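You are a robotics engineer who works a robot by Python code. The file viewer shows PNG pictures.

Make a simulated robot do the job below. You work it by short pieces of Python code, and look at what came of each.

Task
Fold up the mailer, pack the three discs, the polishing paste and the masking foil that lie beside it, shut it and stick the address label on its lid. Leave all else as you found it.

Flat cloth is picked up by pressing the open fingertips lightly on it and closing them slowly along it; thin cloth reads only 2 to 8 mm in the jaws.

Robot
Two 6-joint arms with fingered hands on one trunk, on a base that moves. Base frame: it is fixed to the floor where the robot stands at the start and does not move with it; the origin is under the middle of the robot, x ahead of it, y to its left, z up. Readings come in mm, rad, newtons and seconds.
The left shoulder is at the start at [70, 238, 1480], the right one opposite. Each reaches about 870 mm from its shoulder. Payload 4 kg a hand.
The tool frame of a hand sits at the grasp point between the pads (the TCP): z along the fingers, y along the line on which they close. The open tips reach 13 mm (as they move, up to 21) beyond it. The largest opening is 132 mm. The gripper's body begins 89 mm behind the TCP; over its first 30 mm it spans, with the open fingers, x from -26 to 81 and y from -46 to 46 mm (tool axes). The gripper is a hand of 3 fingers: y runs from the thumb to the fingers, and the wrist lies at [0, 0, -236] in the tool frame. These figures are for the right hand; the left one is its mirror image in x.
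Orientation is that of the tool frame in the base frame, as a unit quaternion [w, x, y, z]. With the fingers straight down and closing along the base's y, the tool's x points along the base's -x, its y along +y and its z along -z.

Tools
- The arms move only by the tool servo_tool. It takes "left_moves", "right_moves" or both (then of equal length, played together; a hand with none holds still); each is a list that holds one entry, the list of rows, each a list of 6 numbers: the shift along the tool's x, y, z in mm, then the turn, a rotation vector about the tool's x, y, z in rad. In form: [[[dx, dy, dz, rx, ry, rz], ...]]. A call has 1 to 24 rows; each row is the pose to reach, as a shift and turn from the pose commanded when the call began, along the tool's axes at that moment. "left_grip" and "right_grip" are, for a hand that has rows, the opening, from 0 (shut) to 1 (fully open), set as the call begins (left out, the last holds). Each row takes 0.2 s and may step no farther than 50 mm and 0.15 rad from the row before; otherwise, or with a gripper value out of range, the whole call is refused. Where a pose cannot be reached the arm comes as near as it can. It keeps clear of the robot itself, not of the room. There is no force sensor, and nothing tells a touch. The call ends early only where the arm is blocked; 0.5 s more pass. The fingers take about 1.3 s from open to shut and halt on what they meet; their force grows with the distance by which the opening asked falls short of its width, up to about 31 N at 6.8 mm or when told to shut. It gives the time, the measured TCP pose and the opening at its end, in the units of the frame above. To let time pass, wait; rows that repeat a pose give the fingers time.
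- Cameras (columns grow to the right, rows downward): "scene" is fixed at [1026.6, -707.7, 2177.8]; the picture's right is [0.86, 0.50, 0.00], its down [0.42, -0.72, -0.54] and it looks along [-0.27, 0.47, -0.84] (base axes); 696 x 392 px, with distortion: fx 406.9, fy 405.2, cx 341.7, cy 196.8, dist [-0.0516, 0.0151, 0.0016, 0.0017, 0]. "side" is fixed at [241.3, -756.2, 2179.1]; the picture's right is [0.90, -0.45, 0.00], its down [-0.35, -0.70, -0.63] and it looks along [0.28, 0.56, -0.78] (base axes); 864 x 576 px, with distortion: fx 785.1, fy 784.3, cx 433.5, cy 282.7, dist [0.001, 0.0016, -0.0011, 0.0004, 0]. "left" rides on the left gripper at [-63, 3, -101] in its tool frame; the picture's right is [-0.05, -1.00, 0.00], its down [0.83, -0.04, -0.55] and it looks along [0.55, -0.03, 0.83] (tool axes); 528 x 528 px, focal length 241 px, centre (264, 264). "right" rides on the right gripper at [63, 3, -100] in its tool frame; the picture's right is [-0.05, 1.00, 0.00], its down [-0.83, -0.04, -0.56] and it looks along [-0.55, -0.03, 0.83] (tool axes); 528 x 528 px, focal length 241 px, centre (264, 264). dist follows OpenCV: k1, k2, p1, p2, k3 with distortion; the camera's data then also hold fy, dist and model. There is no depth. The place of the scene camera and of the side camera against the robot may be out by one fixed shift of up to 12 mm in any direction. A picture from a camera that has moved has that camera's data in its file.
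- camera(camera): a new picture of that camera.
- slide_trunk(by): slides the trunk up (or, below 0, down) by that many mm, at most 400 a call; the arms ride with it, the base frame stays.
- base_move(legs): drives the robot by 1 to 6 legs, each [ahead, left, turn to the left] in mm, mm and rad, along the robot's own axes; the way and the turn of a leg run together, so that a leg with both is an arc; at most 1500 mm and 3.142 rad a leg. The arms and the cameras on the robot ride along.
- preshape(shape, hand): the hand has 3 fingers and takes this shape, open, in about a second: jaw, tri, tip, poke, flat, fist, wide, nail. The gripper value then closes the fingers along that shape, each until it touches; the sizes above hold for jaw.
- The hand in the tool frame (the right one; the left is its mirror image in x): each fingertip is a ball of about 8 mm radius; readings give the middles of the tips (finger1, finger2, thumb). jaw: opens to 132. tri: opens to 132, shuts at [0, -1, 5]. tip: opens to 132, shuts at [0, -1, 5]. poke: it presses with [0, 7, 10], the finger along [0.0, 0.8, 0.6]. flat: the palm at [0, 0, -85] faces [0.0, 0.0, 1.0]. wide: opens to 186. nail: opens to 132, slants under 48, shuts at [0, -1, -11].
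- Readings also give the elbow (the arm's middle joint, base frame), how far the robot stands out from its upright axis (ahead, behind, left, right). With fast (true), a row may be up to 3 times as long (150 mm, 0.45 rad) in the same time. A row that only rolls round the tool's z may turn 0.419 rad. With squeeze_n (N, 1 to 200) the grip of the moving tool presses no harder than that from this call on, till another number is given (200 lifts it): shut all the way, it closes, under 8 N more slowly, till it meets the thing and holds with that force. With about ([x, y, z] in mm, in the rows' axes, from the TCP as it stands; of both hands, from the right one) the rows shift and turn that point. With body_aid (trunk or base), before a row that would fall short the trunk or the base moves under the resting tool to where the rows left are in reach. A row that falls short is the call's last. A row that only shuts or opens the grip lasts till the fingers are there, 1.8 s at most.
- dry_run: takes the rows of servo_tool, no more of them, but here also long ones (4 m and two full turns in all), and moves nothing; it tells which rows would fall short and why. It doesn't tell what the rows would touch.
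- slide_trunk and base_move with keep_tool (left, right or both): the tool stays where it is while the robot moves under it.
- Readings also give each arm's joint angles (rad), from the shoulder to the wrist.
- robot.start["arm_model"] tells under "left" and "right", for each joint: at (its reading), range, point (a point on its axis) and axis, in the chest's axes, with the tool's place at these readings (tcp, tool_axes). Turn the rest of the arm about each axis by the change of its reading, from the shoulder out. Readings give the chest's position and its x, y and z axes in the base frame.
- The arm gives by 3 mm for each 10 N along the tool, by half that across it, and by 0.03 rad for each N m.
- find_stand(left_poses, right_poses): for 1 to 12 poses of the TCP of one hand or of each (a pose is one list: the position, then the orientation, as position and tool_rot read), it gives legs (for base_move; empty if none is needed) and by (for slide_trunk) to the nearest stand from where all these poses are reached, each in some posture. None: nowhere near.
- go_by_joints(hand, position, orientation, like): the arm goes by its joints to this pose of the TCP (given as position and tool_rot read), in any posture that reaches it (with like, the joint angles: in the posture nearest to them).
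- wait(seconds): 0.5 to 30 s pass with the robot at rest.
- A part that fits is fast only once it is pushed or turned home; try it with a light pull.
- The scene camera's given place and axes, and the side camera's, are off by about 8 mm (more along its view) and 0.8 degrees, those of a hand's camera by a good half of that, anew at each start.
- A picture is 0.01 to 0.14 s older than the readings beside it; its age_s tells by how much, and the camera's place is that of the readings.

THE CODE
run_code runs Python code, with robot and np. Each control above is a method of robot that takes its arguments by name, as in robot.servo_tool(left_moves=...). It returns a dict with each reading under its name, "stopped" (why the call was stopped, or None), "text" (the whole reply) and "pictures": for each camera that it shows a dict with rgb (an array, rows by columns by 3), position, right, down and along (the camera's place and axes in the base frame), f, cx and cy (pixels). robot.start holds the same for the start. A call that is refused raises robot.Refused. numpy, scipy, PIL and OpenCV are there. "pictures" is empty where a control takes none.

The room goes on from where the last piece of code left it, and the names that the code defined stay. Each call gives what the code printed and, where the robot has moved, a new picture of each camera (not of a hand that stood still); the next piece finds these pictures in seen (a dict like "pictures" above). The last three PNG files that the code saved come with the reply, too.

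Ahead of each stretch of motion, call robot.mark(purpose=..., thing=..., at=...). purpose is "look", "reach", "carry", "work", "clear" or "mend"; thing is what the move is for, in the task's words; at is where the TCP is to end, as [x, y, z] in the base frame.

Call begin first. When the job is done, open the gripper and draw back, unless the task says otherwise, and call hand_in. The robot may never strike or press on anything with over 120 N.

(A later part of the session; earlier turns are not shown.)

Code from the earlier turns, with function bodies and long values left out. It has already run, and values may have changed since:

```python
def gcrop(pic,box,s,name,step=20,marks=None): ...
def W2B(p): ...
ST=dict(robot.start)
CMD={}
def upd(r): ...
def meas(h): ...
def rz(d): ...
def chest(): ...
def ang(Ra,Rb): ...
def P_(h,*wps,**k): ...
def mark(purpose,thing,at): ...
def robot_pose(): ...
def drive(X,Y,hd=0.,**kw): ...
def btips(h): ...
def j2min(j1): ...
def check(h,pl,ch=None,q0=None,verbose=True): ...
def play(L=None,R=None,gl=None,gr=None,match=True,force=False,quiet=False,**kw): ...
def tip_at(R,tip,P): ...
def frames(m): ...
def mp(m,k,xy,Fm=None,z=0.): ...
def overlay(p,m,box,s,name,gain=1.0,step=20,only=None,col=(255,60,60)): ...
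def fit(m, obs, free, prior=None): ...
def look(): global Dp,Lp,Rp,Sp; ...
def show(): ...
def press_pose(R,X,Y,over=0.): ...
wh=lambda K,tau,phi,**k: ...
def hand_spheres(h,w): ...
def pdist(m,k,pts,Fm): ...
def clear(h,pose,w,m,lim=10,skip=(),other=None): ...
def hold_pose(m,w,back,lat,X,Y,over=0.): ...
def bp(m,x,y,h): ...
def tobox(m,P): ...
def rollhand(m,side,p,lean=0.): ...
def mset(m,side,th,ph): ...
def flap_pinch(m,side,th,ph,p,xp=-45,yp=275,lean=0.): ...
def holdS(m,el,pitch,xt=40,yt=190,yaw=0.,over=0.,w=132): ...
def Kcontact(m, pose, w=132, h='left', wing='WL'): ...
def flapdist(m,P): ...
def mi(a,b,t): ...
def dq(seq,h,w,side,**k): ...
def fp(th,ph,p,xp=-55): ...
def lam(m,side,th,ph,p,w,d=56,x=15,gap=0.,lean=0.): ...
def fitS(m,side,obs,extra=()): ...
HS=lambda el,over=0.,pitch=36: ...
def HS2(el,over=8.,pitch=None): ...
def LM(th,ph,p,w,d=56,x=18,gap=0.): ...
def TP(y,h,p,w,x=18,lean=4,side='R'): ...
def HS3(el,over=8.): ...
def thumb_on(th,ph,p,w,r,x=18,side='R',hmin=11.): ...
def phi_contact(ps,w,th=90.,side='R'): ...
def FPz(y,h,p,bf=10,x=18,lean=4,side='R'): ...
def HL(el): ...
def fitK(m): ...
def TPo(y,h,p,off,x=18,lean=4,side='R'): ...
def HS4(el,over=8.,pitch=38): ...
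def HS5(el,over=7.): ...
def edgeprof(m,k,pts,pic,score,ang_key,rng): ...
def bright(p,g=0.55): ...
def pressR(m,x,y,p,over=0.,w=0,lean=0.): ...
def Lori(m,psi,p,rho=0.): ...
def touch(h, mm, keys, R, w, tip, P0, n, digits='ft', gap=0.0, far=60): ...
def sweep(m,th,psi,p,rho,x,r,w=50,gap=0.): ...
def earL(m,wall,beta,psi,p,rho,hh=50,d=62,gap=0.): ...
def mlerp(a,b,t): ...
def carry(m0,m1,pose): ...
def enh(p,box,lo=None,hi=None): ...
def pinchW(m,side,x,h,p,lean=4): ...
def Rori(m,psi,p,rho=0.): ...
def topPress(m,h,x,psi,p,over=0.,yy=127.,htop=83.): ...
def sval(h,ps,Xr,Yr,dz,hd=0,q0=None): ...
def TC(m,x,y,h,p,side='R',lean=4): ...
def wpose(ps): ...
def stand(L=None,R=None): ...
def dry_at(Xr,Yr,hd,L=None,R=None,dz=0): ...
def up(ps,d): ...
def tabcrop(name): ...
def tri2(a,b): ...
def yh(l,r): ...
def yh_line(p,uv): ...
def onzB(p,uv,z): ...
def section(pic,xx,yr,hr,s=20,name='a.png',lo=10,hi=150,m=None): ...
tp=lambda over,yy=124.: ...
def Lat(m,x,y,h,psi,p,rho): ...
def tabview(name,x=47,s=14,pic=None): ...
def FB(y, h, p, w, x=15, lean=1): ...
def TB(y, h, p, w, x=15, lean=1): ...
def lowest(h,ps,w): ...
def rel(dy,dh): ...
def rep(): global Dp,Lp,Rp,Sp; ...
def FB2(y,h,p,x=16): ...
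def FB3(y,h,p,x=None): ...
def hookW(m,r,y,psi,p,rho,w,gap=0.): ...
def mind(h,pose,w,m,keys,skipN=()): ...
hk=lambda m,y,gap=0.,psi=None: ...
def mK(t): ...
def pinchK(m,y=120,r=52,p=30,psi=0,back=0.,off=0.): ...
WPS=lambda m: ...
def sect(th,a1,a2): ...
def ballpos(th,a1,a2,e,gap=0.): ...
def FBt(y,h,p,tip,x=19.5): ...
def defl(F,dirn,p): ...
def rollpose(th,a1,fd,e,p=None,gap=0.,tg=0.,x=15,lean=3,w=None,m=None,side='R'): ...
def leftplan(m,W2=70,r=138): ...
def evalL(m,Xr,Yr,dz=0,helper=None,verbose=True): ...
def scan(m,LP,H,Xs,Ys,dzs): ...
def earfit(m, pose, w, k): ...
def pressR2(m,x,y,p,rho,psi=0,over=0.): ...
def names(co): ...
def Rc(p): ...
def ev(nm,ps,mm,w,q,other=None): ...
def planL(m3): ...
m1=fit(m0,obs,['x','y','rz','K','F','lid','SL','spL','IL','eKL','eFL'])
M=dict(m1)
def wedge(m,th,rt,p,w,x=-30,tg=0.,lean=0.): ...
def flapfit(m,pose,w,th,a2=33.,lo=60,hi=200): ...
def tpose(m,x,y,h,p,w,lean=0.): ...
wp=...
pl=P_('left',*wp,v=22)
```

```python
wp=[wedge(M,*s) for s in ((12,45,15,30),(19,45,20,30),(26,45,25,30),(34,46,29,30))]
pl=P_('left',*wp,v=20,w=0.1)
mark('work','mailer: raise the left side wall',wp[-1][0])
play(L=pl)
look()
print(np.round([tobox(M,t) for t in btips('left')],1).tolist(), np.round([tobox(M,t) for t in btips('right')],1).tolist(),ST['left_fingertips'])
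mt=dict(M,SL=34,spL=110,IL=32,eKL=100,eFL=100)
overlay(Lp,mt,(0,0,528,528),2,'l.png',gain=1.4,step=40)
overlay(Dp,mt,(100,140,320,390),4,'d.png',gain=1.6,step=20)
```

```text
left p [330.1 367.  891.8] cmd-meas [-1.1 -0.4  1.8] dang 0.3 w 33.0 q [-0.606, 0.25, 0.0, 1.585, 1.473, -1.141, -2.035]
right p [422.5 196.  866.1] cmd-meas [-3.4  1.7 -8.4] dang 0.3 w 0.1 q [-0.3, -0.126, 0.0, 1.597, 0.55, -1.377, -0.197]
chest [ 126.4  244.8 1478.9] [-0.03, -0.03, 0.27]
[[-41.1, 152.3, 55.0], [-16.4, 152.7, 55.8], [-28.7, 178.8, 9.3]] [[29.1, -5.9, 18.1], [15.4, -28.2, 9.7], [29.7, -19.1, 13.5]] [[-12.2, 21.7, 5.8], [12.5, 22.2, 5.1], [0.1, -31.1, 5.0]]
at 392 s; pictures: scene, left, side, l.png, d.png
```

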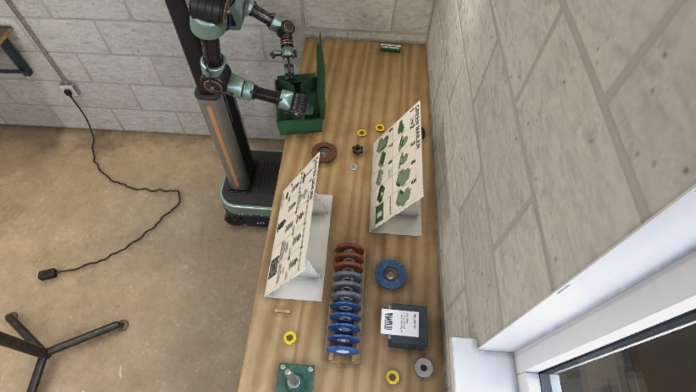

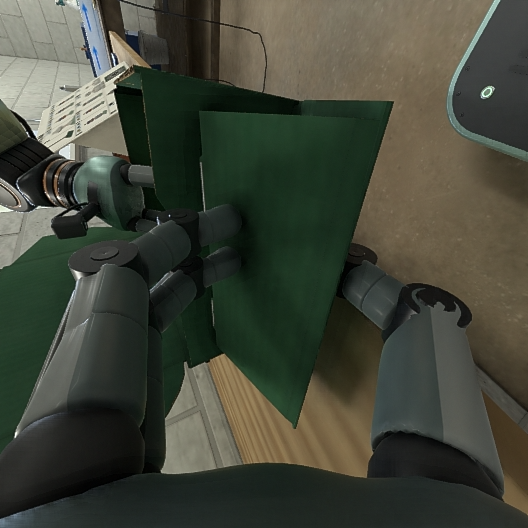

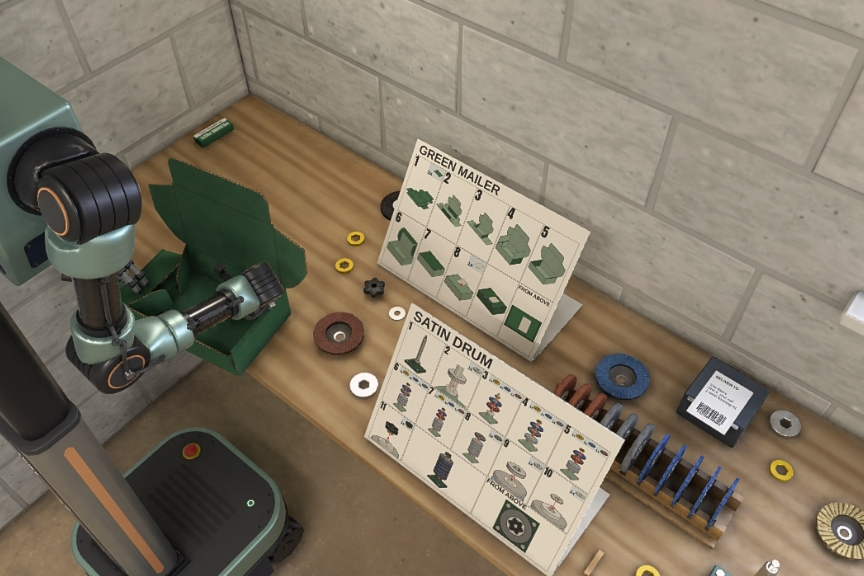

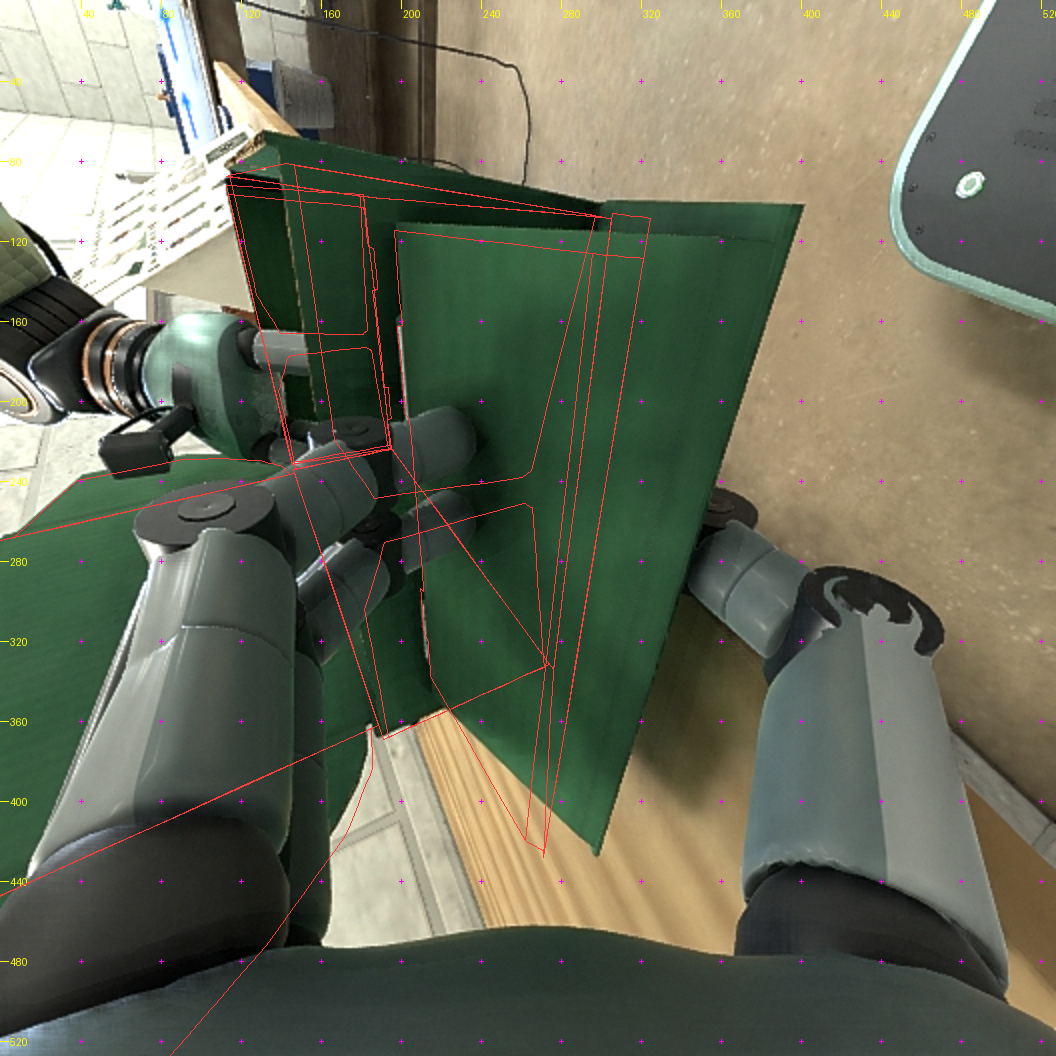

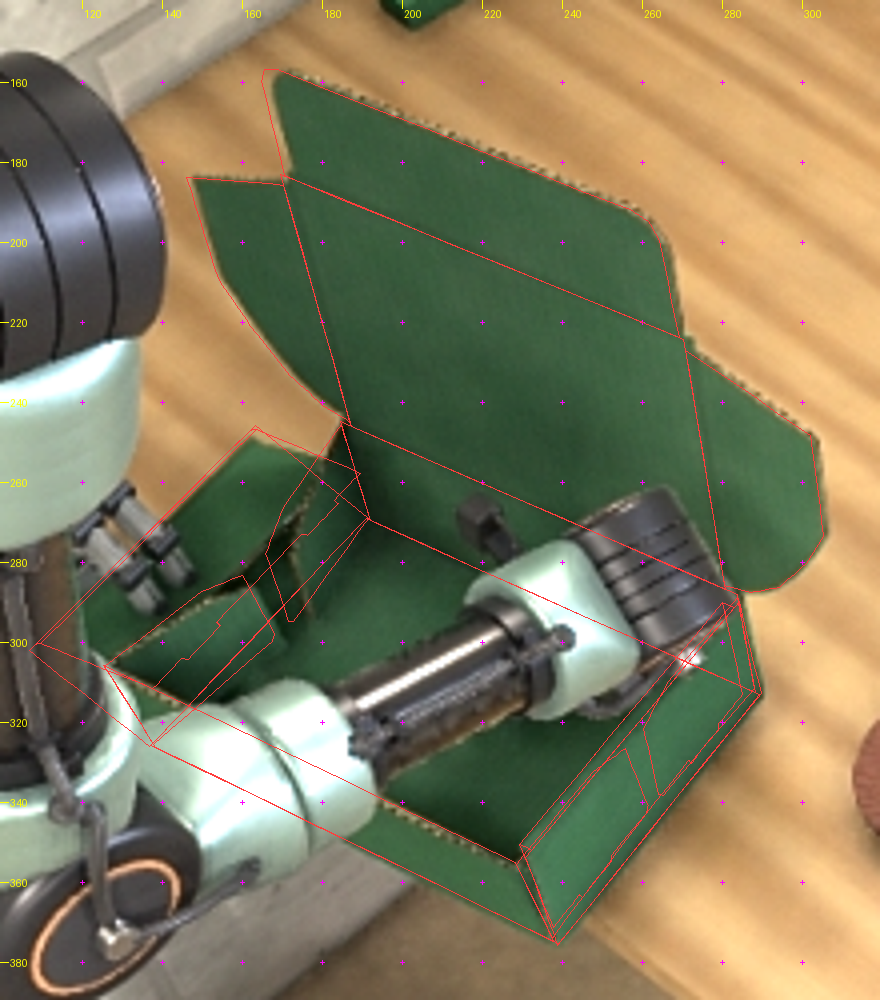

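```python
for th,rt,p,w in ((34,46,29,30),(33,53,22,30),(35,58,18,30),(40,62,18,30),(46,64,21,30),(52,64,26,30),(56,60,30,50),(60,56,35,70),(70,54,42,70)):
    ps=wedge(M,th,rt,p,w)
    out=[]
    for tt in (th,th-8):
        ph,who,edge,mm=flapfit(M,ps,w,tt); out.append((tt,ph,edge))
    e,ym,q=check('left',[ps],verbose=False)
    print(th,rt,p,w,tobox(M,ps[0]).round(),out,[c for c in clear('left',ps,w,dict(mm,SL=th,eKL=90,eFL=90),lim=5,skip=('IL','spL')) if 'tip' not in c],'Y%.0f s%.2f'%(ym,q[1]-j2min(q[0])))
```

```text
34 46 29 30 [-30. 168.  41.] [(34, np.float64(143.0), array([116.,  52.])), (26, np.float64(141.0), array([124.,  56.]))] [] Y634 s0.40
33 53 22 30 [-30. 177.  45.] [(33, np.float64(133.0), array([119.,  66.])), (25, np.float64(131.0), array([130.,  70.]))] [] Y652 s0.43
35 58 18 30 [-30. 182.  49.] [(35, np.float64(121.0), array([123.,  82.])), (27, np.float64(121.0), array([135.,  82.]))] [] Y663 s0.44
40 62 18 30 [-30. 182.  57.] [(40, np.float64(110.0), array([123.,  94.])), (32, np.float64(112.0), array([135.,  93.]))] [] Y663 s0.45
46 64 21 30 [-30. 179.  63.] [(46, np.float64(103.0), array([118., 102.])), (38, np.float64(107.0), array([129.,  98.]))] [] Y656 s0.46
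52 64 26 30 [-30. 172.  68.] [(52, np.float64(102.0), array([109., 101.])), (44, np.float64(106.0), array([120.,  98.]))] [] Y649 s0.45
56 60 30 50 [-30. 160.  76.] [(56, np.float64(92.0), array([109., 111.])), (48, np.float64(99.0), array([118., 106.]))] [] Y639 s0.42
60 56 35 70 [-30. 147.  82.] [(60, np.float64(89.0), array([103., 113.])), (52, np.float64(96.0), array([113., 108.]))] [] Y620 s0.35
70 54 42 70 [-30. 133.  83.] [(70, np.float64(87.0), array([ 85., 109.])), (62, np.float64(95.0), array([ 95., 104.]))] [] Y585 s0.24
at 392 s; pictures: none, as the robot has not moved
```

```python
robot.wait(seconds=0.5) if False else None
gcrop(np.clip(Lp['rgb']*2.2,0,255).astype(np.uint8),(100,50,420,450),3,'l.png',step=20)
obs=[(Lp,'IL',(-83,293.5),(200,111)),(Lp,'SL',(-89.5,210.5),(393,101)),(Lp,'SL',(89.5,210.5),(297,428)),(Lp,'SL',(-89.5,132.5),(300,100.5)),(Lp,'F',(-165.5,129.3),(134,66)),(Lp,'eKL',(165,129.3),(189,367)),
(Dp,'SR',(-89.5,-132.5),(238.5,375.3)),(Dp,'SR',(89.5,-132.5),(290.5,313.5)),(Dp,'lid',(342,122),(171.5,183)),(Dp,'lid',(342,-122),(272,224))]
m1=fit(dict(M,SL=24,spL=112,IL=32,eKL=105,eFL=105),obs,['x','y','rz','K','F','SL','spL','lid'])
print([ (k,tobox(m1,mp(m1,k,q)).round(1)) for k,q in (('SL',(0,210.5)),('spL',(0,217.5)),('IL',(0,293.5)),('IL',(0,297)))])
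overlay(Lp,m1,(100,50,420,450),3,'l2.png',gain=2.2,step=0)
```

```text
{'x': 390.5, 'y': 206.9, 'rz': 11.8, 'K': 86.5, 'F': 84.2, 'SL': 20.7, 'spL': 110.7, 'lid': -1.8} res [ 0.  -0.5 -0.4  0.1  1.3 -2.5  4.8  0.6  5.9 -0.1  4.5 -0.3  0.7  1.  -0.8 -0.3 -0.9 -0.5 -0.2 -0.7]
[('SL', array([  0. , 205.5,  27.6])), ('spL', array([  0. , 200.8,  32.8])), ('IL', array([  0. , 128. ,  54.5])), ('IL', array([  0. , 124.6,  55.5]))]
at 392 s; pictures: l.png, l2.png
```

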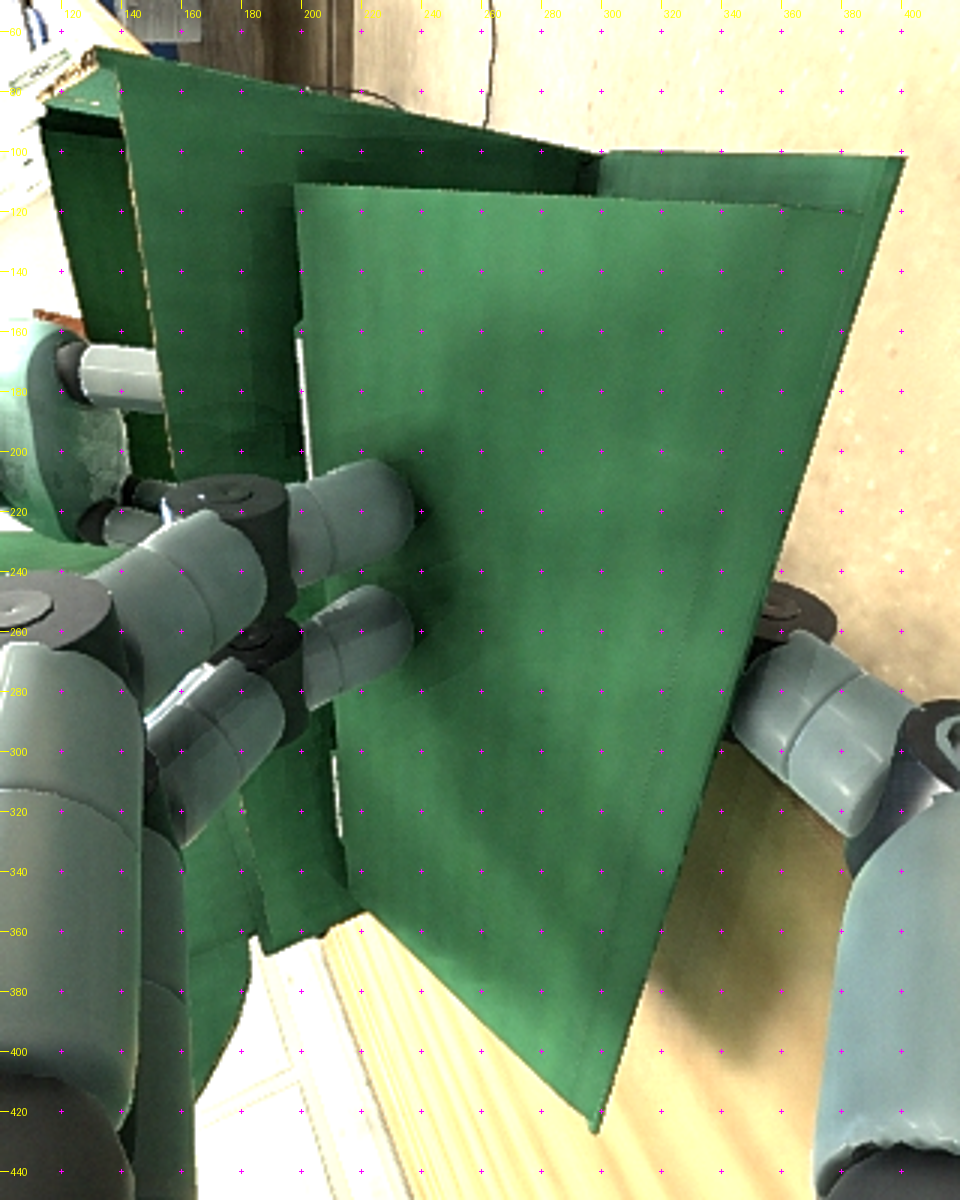

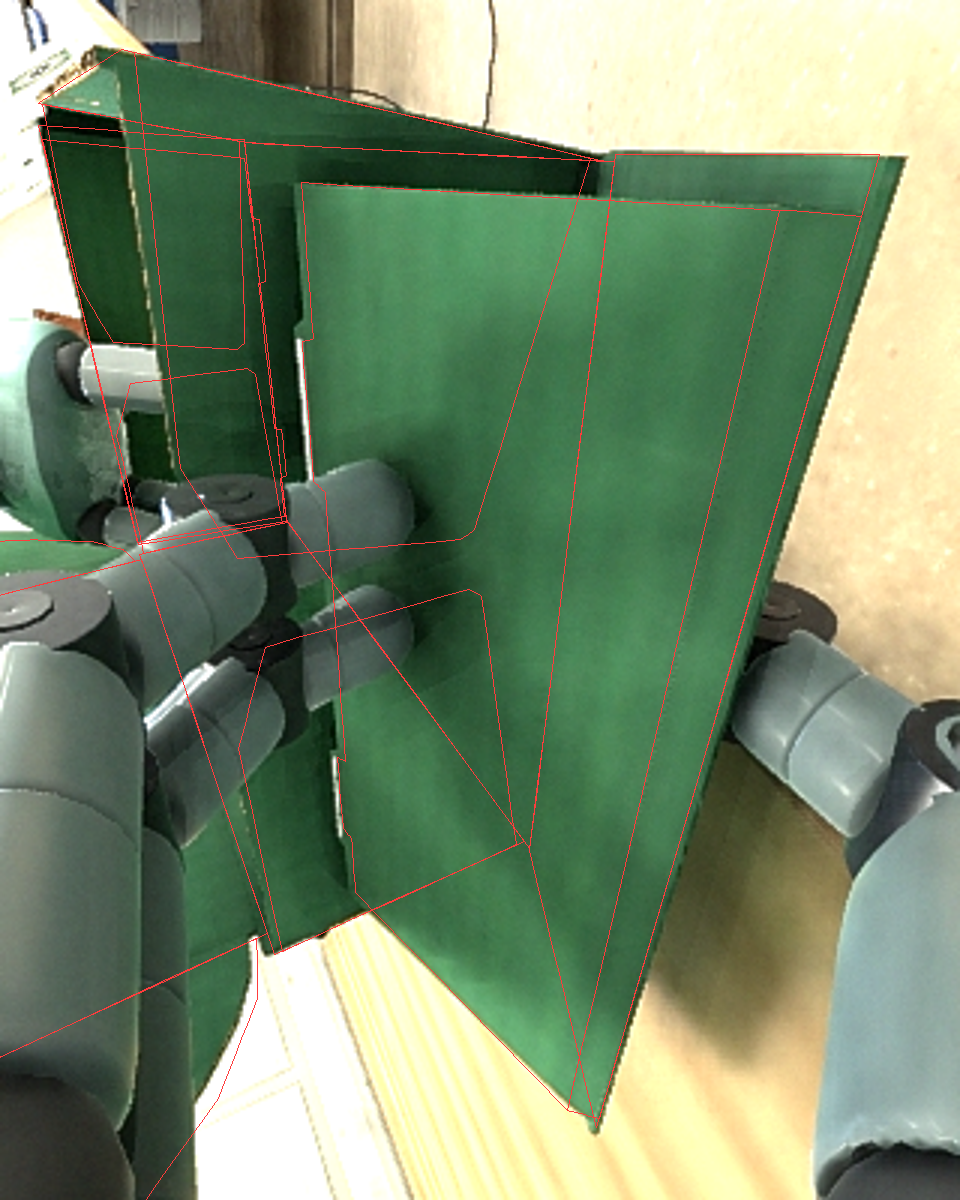

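```python
M.update(x=391.0,y=207.3,rz=11.7,F=85,K=86.7)
def solvep(th,rt,ye,w=30,dth=2.5):
    best=None
    for p in np.arange(30,-6,-1.):
        ps=wedge(M,th+dth,rt,p,w); ph,who,edge,mm=flapfit(M,ps,w,th,hi=160,lo=90)
        if ph is None: break
        if edge[0]>=ye: return p,ph,edge,ps
    return None
st=[]
for th,rt,ye in ((17,49,134),(20,51,134),(23,54,134),(26,57,134),(29,60,134),(33,62,131)):
    r_=solvep(th,rt,ye); print(th,rt,r_[:3] if r_ else None)
```

```text
17 49 (np.float64(14.0), np.float64(139.0), array([134.,  60.]))
20 51 (np.float64(12.0), np.float64(134.0), array([134.,  66.]))
23 54 (np.float64(12.0), np.float64(129.0), array([134.,  72.]))
26 57 (np.float64(14.0), np.float64(124.0), array([134.,  78.]))
29 60 (np.float64(14.0), np.float64(118.0), array([134.,  86.]))
33 62 (np.float64(18.0), np.float64(115.0), array([131.,  89.]))
at 392 s; pictures: none, as the robot has not moved
```

```python
wp=[wedge(M,*s,30) for s in ((26,47,21),(19.5,49,14),(22.5,51,12),(25.5,54,12),(28.5,57,13),(31.5,60,14),(35.5,62,16),(41,63,19),(47,64,23))]
pl=P_('left',*wp,v=20,w=0.145)
mark('work','mailer: raise the left side wall',wp[-1][0])
play(L=pl)
look()
print(np.round([tobox(M,t) for t in btips('left')],1).tolist(), np.round([tobox(M,t) for t in btips('right')],1).tolist(),ST['left_fingertips'])
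mt=dict(M,SL=45,spL=82,IL=22,eKL=85,eFL=85)
overlay(Lp,mt,(0,0,528,528),2,'l.png',gain=1.4,step=40)
overlay(Dp,mt,(100,140,320,390),4,'d.png',gain=1.6,step=20)
```

```text
left p [326.3 373.7 917.2] cmd-meas [-0.6  1.2 -0.4] dang 0.2 w 28.3 q [-0.623, 0.307, 0.0, 1.585, 1.639, -1.185, -2.091]
right p [421.6 195.8 864.9] cmd-meas [-2.4  1.9 -7.2] dang 0.2 w 0.1 q [-0.3, -0.126, 0.0, 1.595, 0.55, -1.375, -0.199]
chest [ 126.   244.6 1479.1] [-0.02, -0.05, 0.26]
[[-41.9, 164.0, 80.5], [-17.5, 165.8, 79.1], [-29.7, 182.2, 39.9]] [[32.0, -6.4, 16.0], [15.2, -27.8, 7.7], [29.8, -16.8, 10.6]] [[-12.3, 19.6, 4.8], [12.1, 17.6, 3.6], [-0.1, -24.9, 3.9]]
at 395 s; pictures: scene, left, side, l.png, d.png
```

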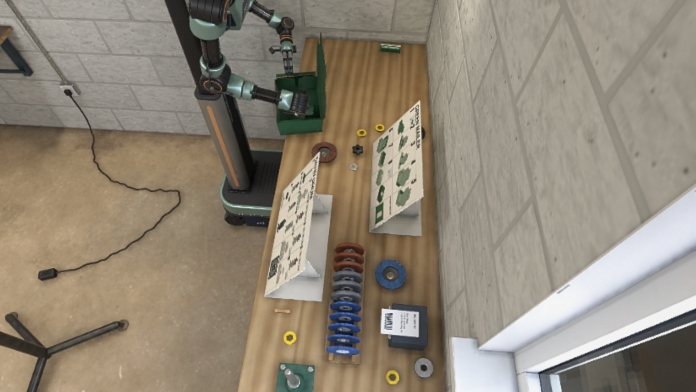

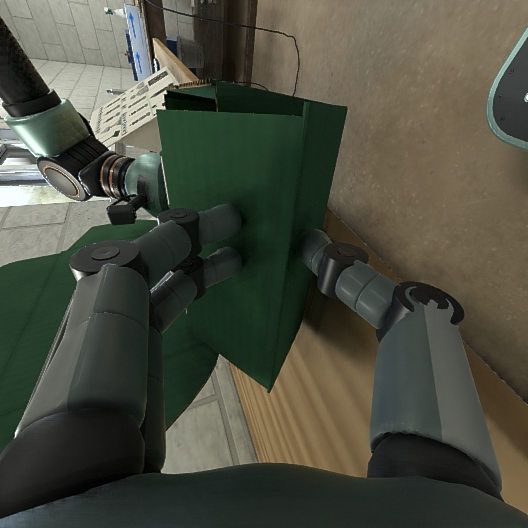

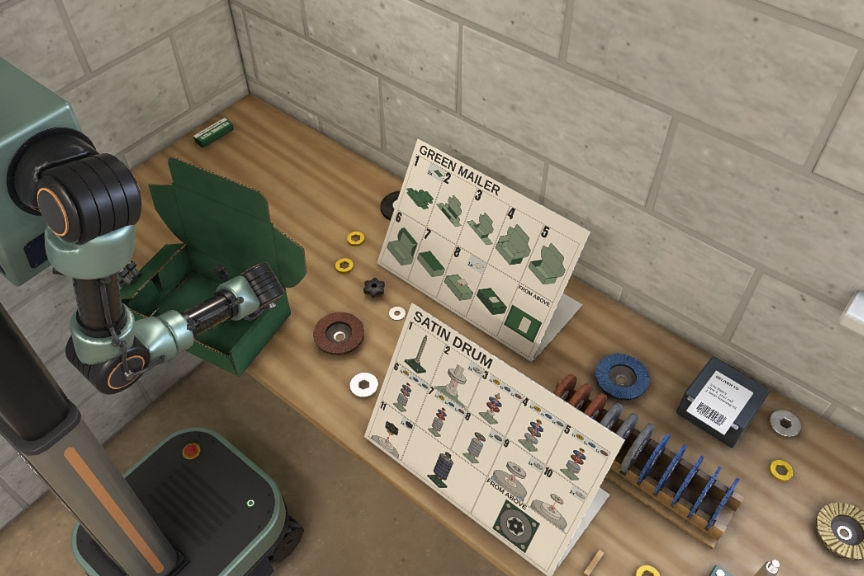

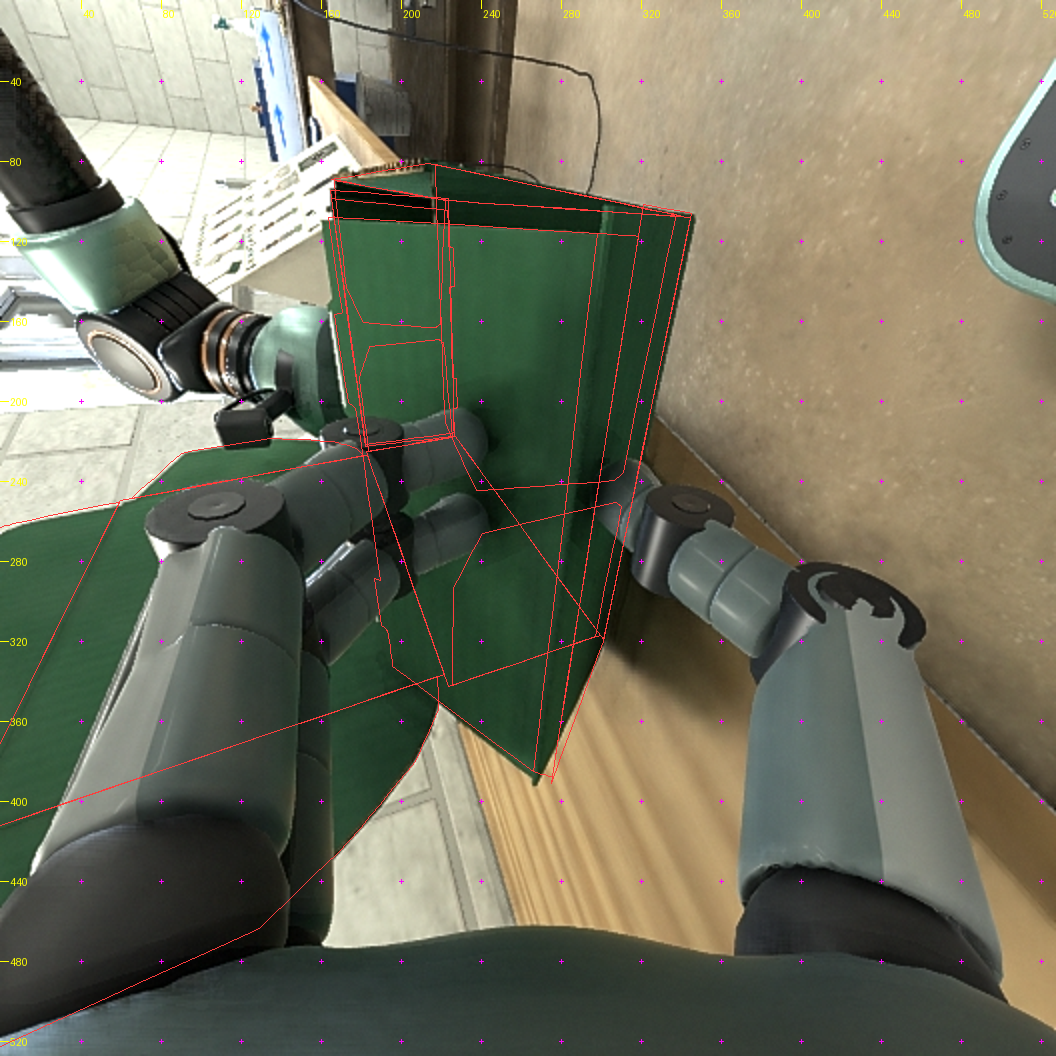

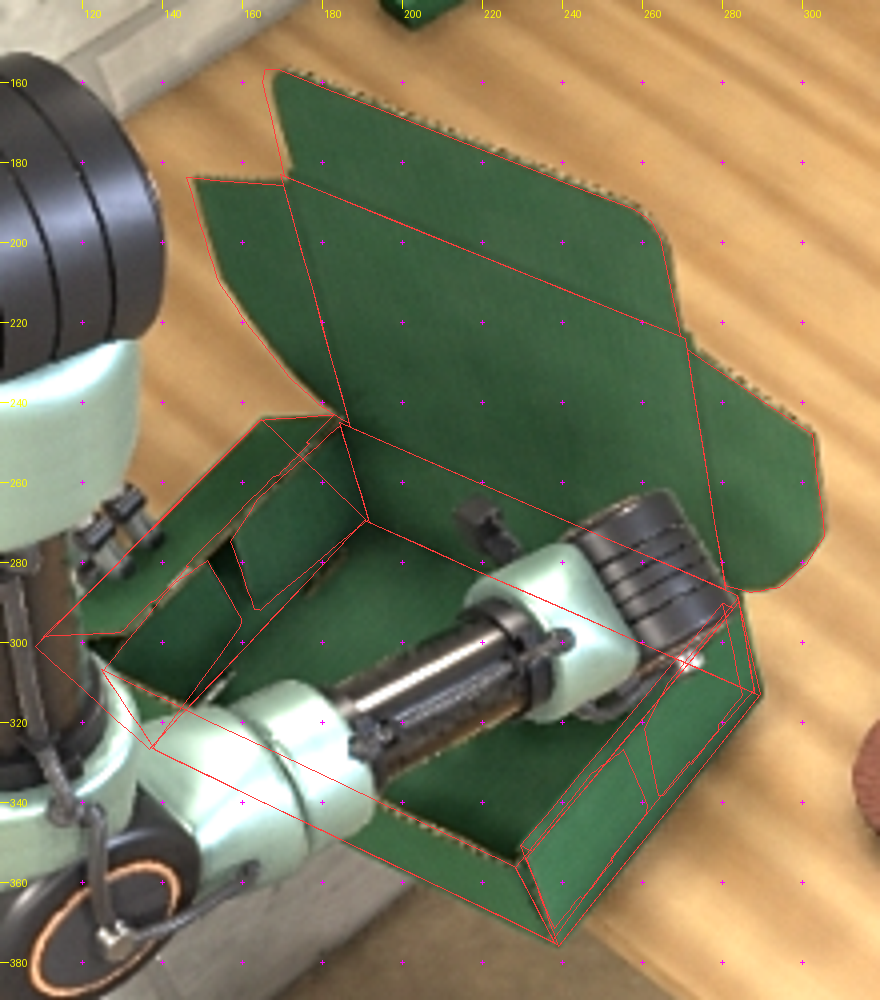

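```python
wp=[wedge(M,53,62,26,58,x=-28),wedge(M,58,60,30,70,x=-24),wedge(M,65,58,34,70,x=-18),wedge(M,72,55,39,70,x=-12),wedge(M,78,53,43,70,x=-6)]
pl=P_('left',*wp,v=22,w=0.1)
check('left',pl)
mark('work','mailer: raise the left side wall',wp[-1][0])
play(L=pl,gl=70/132)
look()
print(np.round([tobox(M,t) for t in btips('left')],1).tolist(), np.round([tobox(M,t) for t in btips('right')],1).tolist(),ST['left_fingertips'])
mt=dict(M,SL=76,spL=82,IL=2,eKL=88,eFL=88)
overlay(Lp,mt,(0,0,528,528),2,'l.png',gain=1.4,step=40)
```

```text
left n 5 ikerr 0.0 margin 0.47 self 0.21 |j6|>1.14 jump 0.19 armYmax 646 armZmin 981 q [-0.64, 0.06, 0.0, 1.96, 0.9, -1.24, -1.6]
left p [361.3 328.1 937.7] cmd-meas [-1.7  1.  -0.2] dang 0.3 w 71.9 q [-0.642, 0.063, 0.0, 1.967, 0.902, -1.241, -1.602]
right p [422.  195.9 864.7] cmd-meas [-2.8  1.7 -7. ] dang 0.2 w 0.1 q [-0.3, -0.127, 0.0, 1.595, 0.55, -1.374, -0.199]
chest [ 125.7  244.3 1478.2] [-0.01, -0.04, 0.27]
[[-15.7, 92.8, 111.2], [7.9, 92.7, 111.7], [-4.2, 157.9, 44.7]] [[31.4, -5.8, 16.1], [14.9, -27.4, 8.2], [30.6, -17.4, 11.5]] [[-11.1, 40.9, 4.9], [12.5, 41.3, 4.6], [0.4, -52.2, 3.0]]
at 397 s; pictures: scene, left, side, l.png
```

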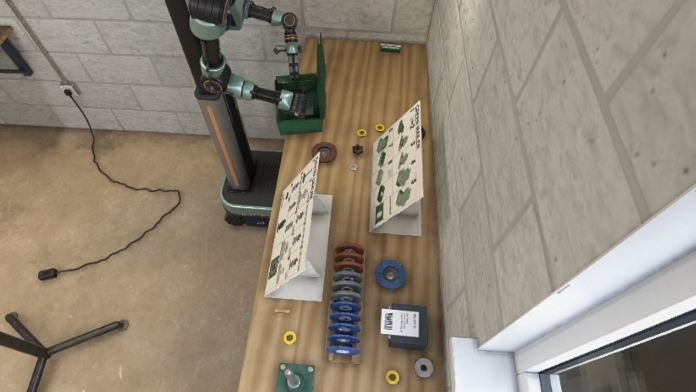

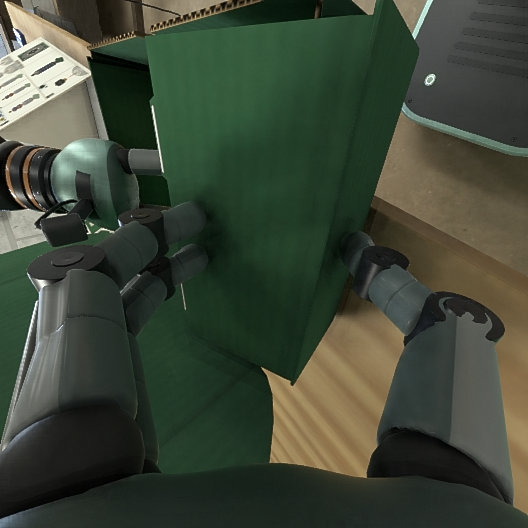

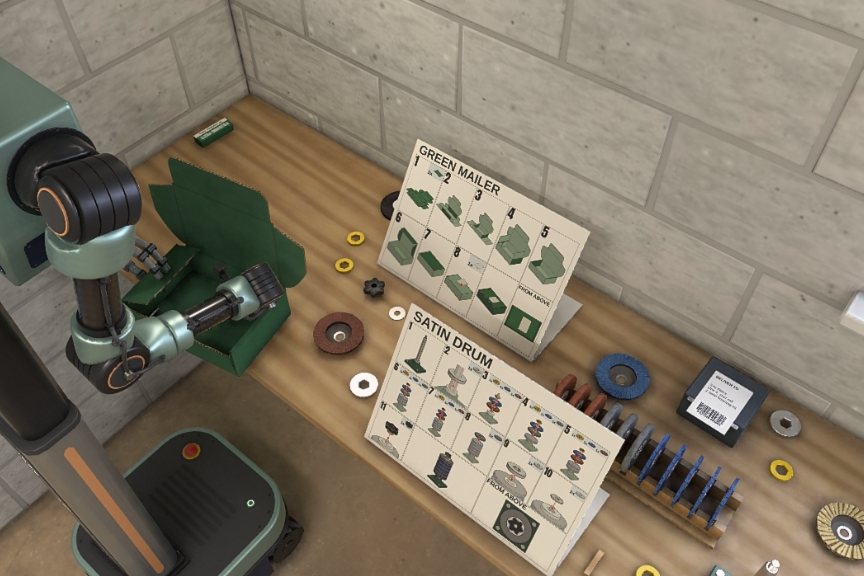

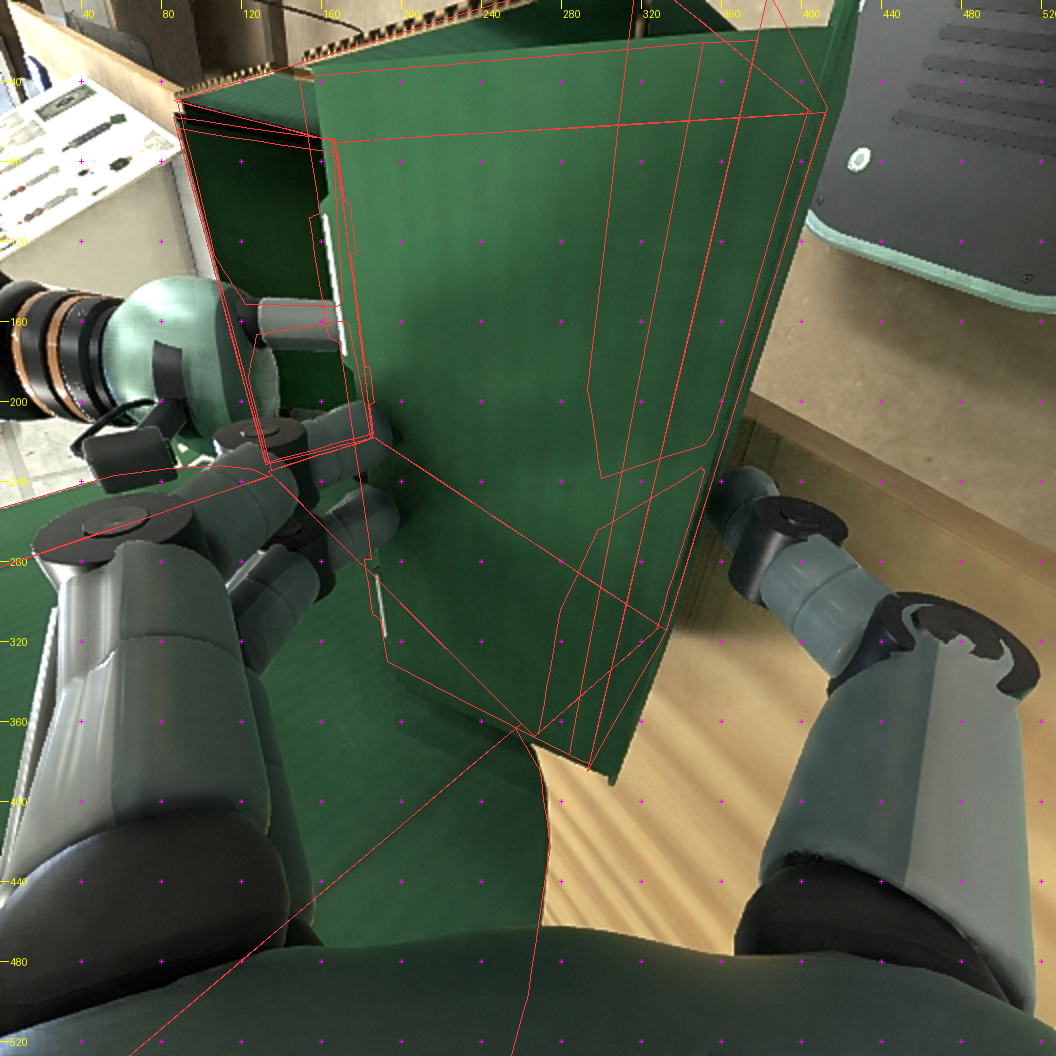

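```python
m3=dict(M,eKL=90,eFL=90)
d={}
for s in ((90,85,185,56,None),(90,92,197,55,60),(90,93,215,54,62),(90,93,238,53,70)):
    d['R%d'%s[2]]=rollpose(*s,w=70,m=m3,side='L',x=5)[0]
mm=dict(m3,SL=90,spL=90,IL=90)
for p in (74,80): d['P%d'%p]=pinchW(mm,'L',5,18,p,2)
for hd in (0,-3):
  for Xr,Yr in ((0,200),(-40,200),(-40,185),(-60,195),(-60,180),(-80,180)):
    e,s,mar,q=sval('right',CMD['right'],Xr,Yr,0,hd)
    dR=np.linalg.norm(CMD['right'][0]-CMD['right'][1][:,2]*236-np.array([Xr,Yr,1479])-rz(hd)@[66,-238,0])
    t='hd%d %d %d helper e%.0f s%.2f d%.0f q3 %.2f|'%(hd,Xr,Yr,e,s,dR,q[3])
    for nm in ('R197','R215','R238','P74','P80'):
        e,s,mar,q=sval('left',d[nm],Xr,Yr,0,hd); t+=' %s e%.0f s%.2f'%(nm,e,s)
    print(t)
for Xr,Yr in ((-40,195),(-60,185)):
    print(Xr,Yr,dry_at(Xr,Yr,0,L=[CMD['left']],R=[CMD['right']])[:600])
    print(Xr,Yr,dry_at(Xr,Yr,0,L=[CMD['left'],d['R215'],d['P74'],d['P80']])[:600])
```

```text
hd0 0 200 helper e0 s-0.03 d571 q3 1.12| R197 e0 s0.12 R215 e0 s0.12 R238 e0 s0.07 P74 e0 s0.02 P80 e0 s-0.05
hd0 -40 200 helper e0 s-0.02 d597 q3 0.91| R197 e0 s0.12 R215 e0 s0.12 R238 e0 s0.08 P74 e0 s0.04 P80 e0 s-0.03
hd0 -40 185 helper e0 s-0.04 d599 q3 0.89| R197 e0 s0.17 R215 e0 s0.16 R238 e0 s0.12 P74 e0 s0.08 P80 e0 s0.01
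hd0 -60 195 helper e0 s0.00 d611 q3 0.77| R197 e0 s0.14 R215 e0 s0.14 R238 e0 s0.10 P74 e0 s0.06 P80 e0 s-0.01
hd0 -60 180 helper e0 s-0.02 d614 q3 0.75| R197 e0 s0.18 R215 e0 s0.18 R238 e0 s0.14 P74 e0 s0.10 P80 e0 s0.03
hd0 -80 180 helper e0 s0.02 d628 q3 0.56| R197 e0 s0.18 R215 e0 s0.18 R238 e0 s0.14 P74 e0 s0.10 P80 e0 s0.04
hd-3 0 200 helper e0 s-0.07 d579 q3 1.05| R197 e0 s0.18 R215 e0 s0.17 R238 e0 s0.13 P74 e0 s0.08 P80 e0 s0.00
hd-3 -40 200 helper e0 s-0.05 d606 q3 0.83| R197 e0 s0.18 R215 e0 s0.18 R238 e0 s0.14 P74 e0 s0.09 P80 e0 s0.02
hd-3 -40 185 helper e0 s-0.07 d608 q3 0.81| R197 e0 s0.23 R215 e0 s0.22 R238 e0 s0.18 P74 e0 s0.13 P80 e0 s0.07
hd-3 -60 195 helper e0 s-0.02 d620 q3 0.67| R197 e0 s0.20 R215 e0 s0.19 R238 e0 s0.15 P74 e0 s0.11 P80 e0 s0.05
hd-3 -60 180 helper e0 s-0.04 d623 q3 0.63| R197 e0 s0.24 R215 e0 s0.24 R238 e0 s0.20 P74 e0 s0.15 P80 e0 s0.09
hd-3 -80 180 helper e0 s0.03 d637 q3 0.34| R197 e0 s0.24 R215 e0 s0.23 R238 e0 s0.20 P74 e0 s0.15 P80 e0 s0.09
-40 195 right hand would fall short: row 1 (row 1: the arm would meet the robot's body; short by 53.0 mm and 0.0 rad; no clear posture reaches the last pose from here; it does with the base 71.0 mm ahead and 71.0 to the left; it does with the tool turned by [0.227, -0.052, -0.122] rad about the base axes; with body_aid the robot looks for a place from which the rows are in reach)
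left fingertips at the last pose, as now bent (base frame): [[333.0, 530.0, 966.0], [352.0, 544.0, 966.0], [307.0, 585.0, 903.0]]
right fingertips at the last pose, as now bent (base frame): [[425.0, 479.0, 862.0], [427.0, 45
-40 195 every row is in reach
left fingertips at the last pose, as now bent (base frame): [[346.0, 532.0, 877.0], [365.0, 546.0, 878.0], [304.0, 608.0, 864.0]]
-60 185 right hand would fall short: row 1 (row 1: the arm would meet the robot's body; short by 96.0 mm and 0.0 rad; no clear posture reaches the last pose from here; it does with the base 71.0 mm ahead and 71.0 to the left; with body_aid the robot looks for a place from which the rows are in reach)
left fingertips at the last pose, as now bent (base frame): [[347.0, 547.0, 966.0], [366.0, 562.0, 966.0], [321.0, 603.0, 903.0]]
right fingertips at the last pose, as now bent (base frame): [[439.0, 497.0, 862.0], [441.0, 470.0, 854.0], [447.0, 488.0, 858.0]]
-60 185 every row is in reach
left fingertips at the last pose, as now bent (base frame): [[360.0, 549.0, 877.0], [379.0, 563.0, 878.0], [318.0, 625.0, 864.0]]
at 400 s; pictures: scene, left, side
```

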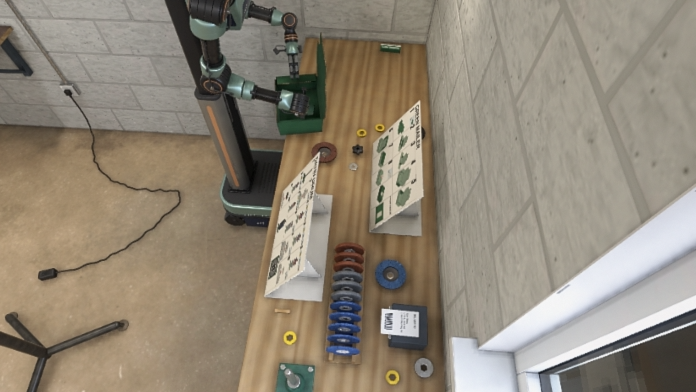

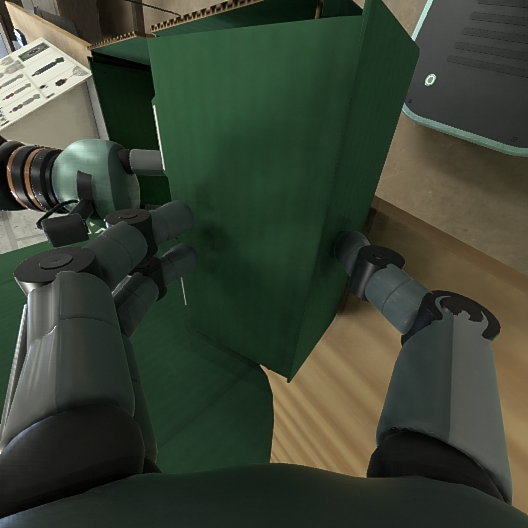

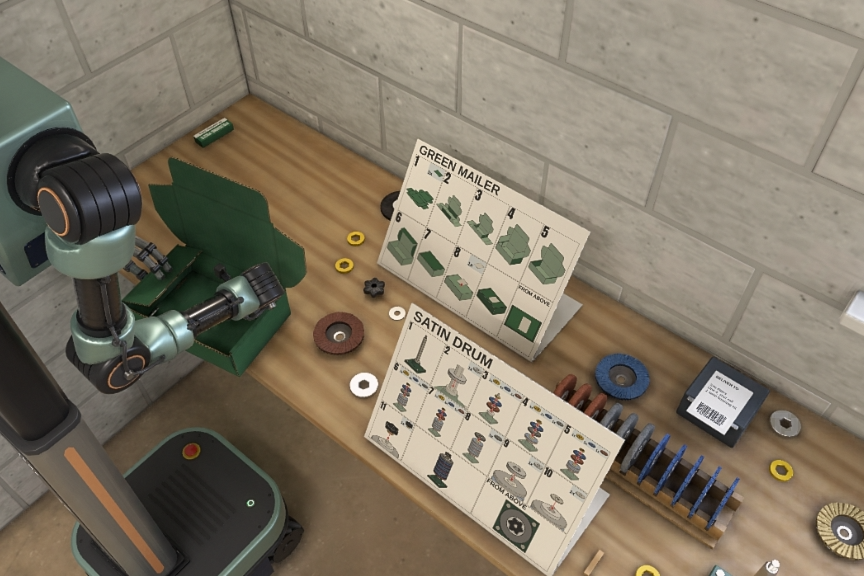

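```python
for p in (76,78): d['P%d'%p]=pinchW(mm,'L',5,18,p,2)
ok=lambda t:'fall short' not in t
for Xr,Yr in ((20,225),(0,215),(-20,215),(-40,215),(-40,208),(-40,202),(-60,208),(-60,200),(-75,200),(-75,192)):
    print(Xr,Yr,'helper',ok(dry_at(Xr,Yr,0,R=[CMD['right']])),'s%.3f'%sval('right',CMD['right'],Xr,Yr,0)[1],[(k,ok(dry_at(Xr,Yr,0,L=[d['R215'],d[k]]))) for k in ('P74','P76','P78','P80')])
upd(robot.wait(seconds=0.5)) if False else None
```

```text
20 225 helper True s0.009 [('P74', False), ('P76', False), ('P78', False), ('P80', False)]
0 215 helper True s-0.004 [('P74', True), ('P76', False), ('P78', False), ('P80', False)]
-20 215 helper True s0.003 [('P74', True), ('P76', True), ('P78', False), ('P80', False)]
-40 215 helper True s0.011 [('P74', True), ('P76', True), ('P78', True), ('P80', False)]
-40 208 helper True s-0.002 [('P74', True), ('P76', True), ('P78', True), ('P80', True)]
-40 202 helper False s-0.013 [('P74', True), ('P76', True), ('P78', True), ('P80', True)]
-60 208 helper True s0.022 [('P74', True), ('P76', True), ('P78', True), ('P80', True)]
-60 200 helper False s0.009 [('P74', True), ('P76', True), ('P78', True), ('P80', True)]
-75 200 helper True s0.035 [('P74', True), ('P76', True), ('P78', True), ('P80', True)]
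-75 192 helper False s0.024 [('P74', True), ('P76', True), ('P78', True), ('P80', True)]
at 405 s; pictures: scene, side
```

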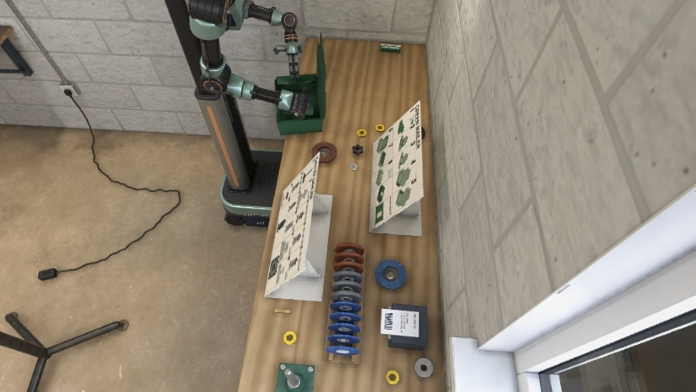

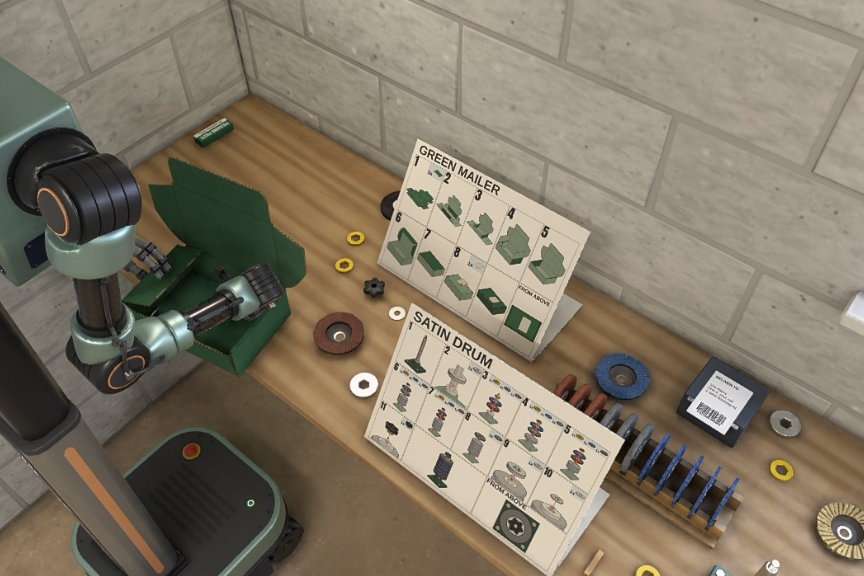

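```python
import re
def cmdtips(h):
    t=robot.dry_run(**{h+'_moves':[[[0,0,0,0,0,0]]]})['text']; m_=re.search(h+r' fingertips at the last pose.*?: (\[\[.*?\]\])',t); return W2B(np.array(eval(m_.group(1))))
print(robot_pose(), chest()[0])
old={h:CMD[h] for h in CMD}
before={h:cmdtips(h) for h in ('left','right')}
x,y,th=robot_pose(); cp=chest()[0]
mark('work','mailer: roll the left inner flap over',CMD['left'][0])
drive(-58-(cp[0]-x),211-(cp[1]-y),np.degrees(th),keep_tool='both')
show()
for h in ('left','right'):
    print(h,'meas-oldcmd',(meas(h)[0]-old[h][0]).round(1),'dang %.2f'%np.degrees(ang(meas(h)[1],old[h][1])),'cmdtips-meastips',(cmdtips(h)-btips(h)).mean(0).round(1))
print(np.round([tobox(M,t) for t in btips('left')],1).tolist(), np.round([tobox(M,t) for t in btips('right')],1).tolist(),ST['left_fingertips'])
look(); overlay(Lp,dict(M,SL=74,spL=82,IL=2,eKL=88,eFL=88),(0,0,528,528),2,'l.png',gain=1.4,step=40)
```

```text
(np.float64(122.25376386726572), np.float64(241.88715803094397), np.float64(0.013120979521360876)) [ 125.7  244.3 1478.2]
robot -58.6 213.7 0.24 None [530.0, 251.0, 340.0, 299.0]
left p [359.5 329.1 938. ] cmd-meas [0. 0. 0.] dang 0.0 w 70.0 q [-0.08, 0.127, 0.0, 1.552, 0.951, -1.36, -1.511]
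right p [421.6 197.  865.9] cmd-meas [0. 0. 0.] dang 0.0 w 0.1 q [0.328, -0.136, 0.0, 0.888, 0.559, -1.262, -0.175]
chest [ -60.2  212.4 1479. ] [-0.01, 0.0, 0.38]
left meas-oldcmd [-0.1 -0.   0.5] dang 0.11 cmdtips-meastips [-1.3  1.5 -0.4]
right meas-oldcmd [ 2.4 -0.7  8.2] dang 0.18 cmdtips-meastips [ 1.2 -0.  -0.6]
[[-18.5, 93.2, 113.8], [6.2, 92.5, 113.6], [-5.9, 152.7, 50.0]] [[32.4, -4.7, 16.3], [13.9, -26.5, 9.1], [30.4, -16.3, 12.7]] [[-12.4, 43.1, 4.1], [12.3, 43.4, 4.8], [0.1, -44.1, 4.2]]
at 413 s; pictures: scene, side, l.png
```

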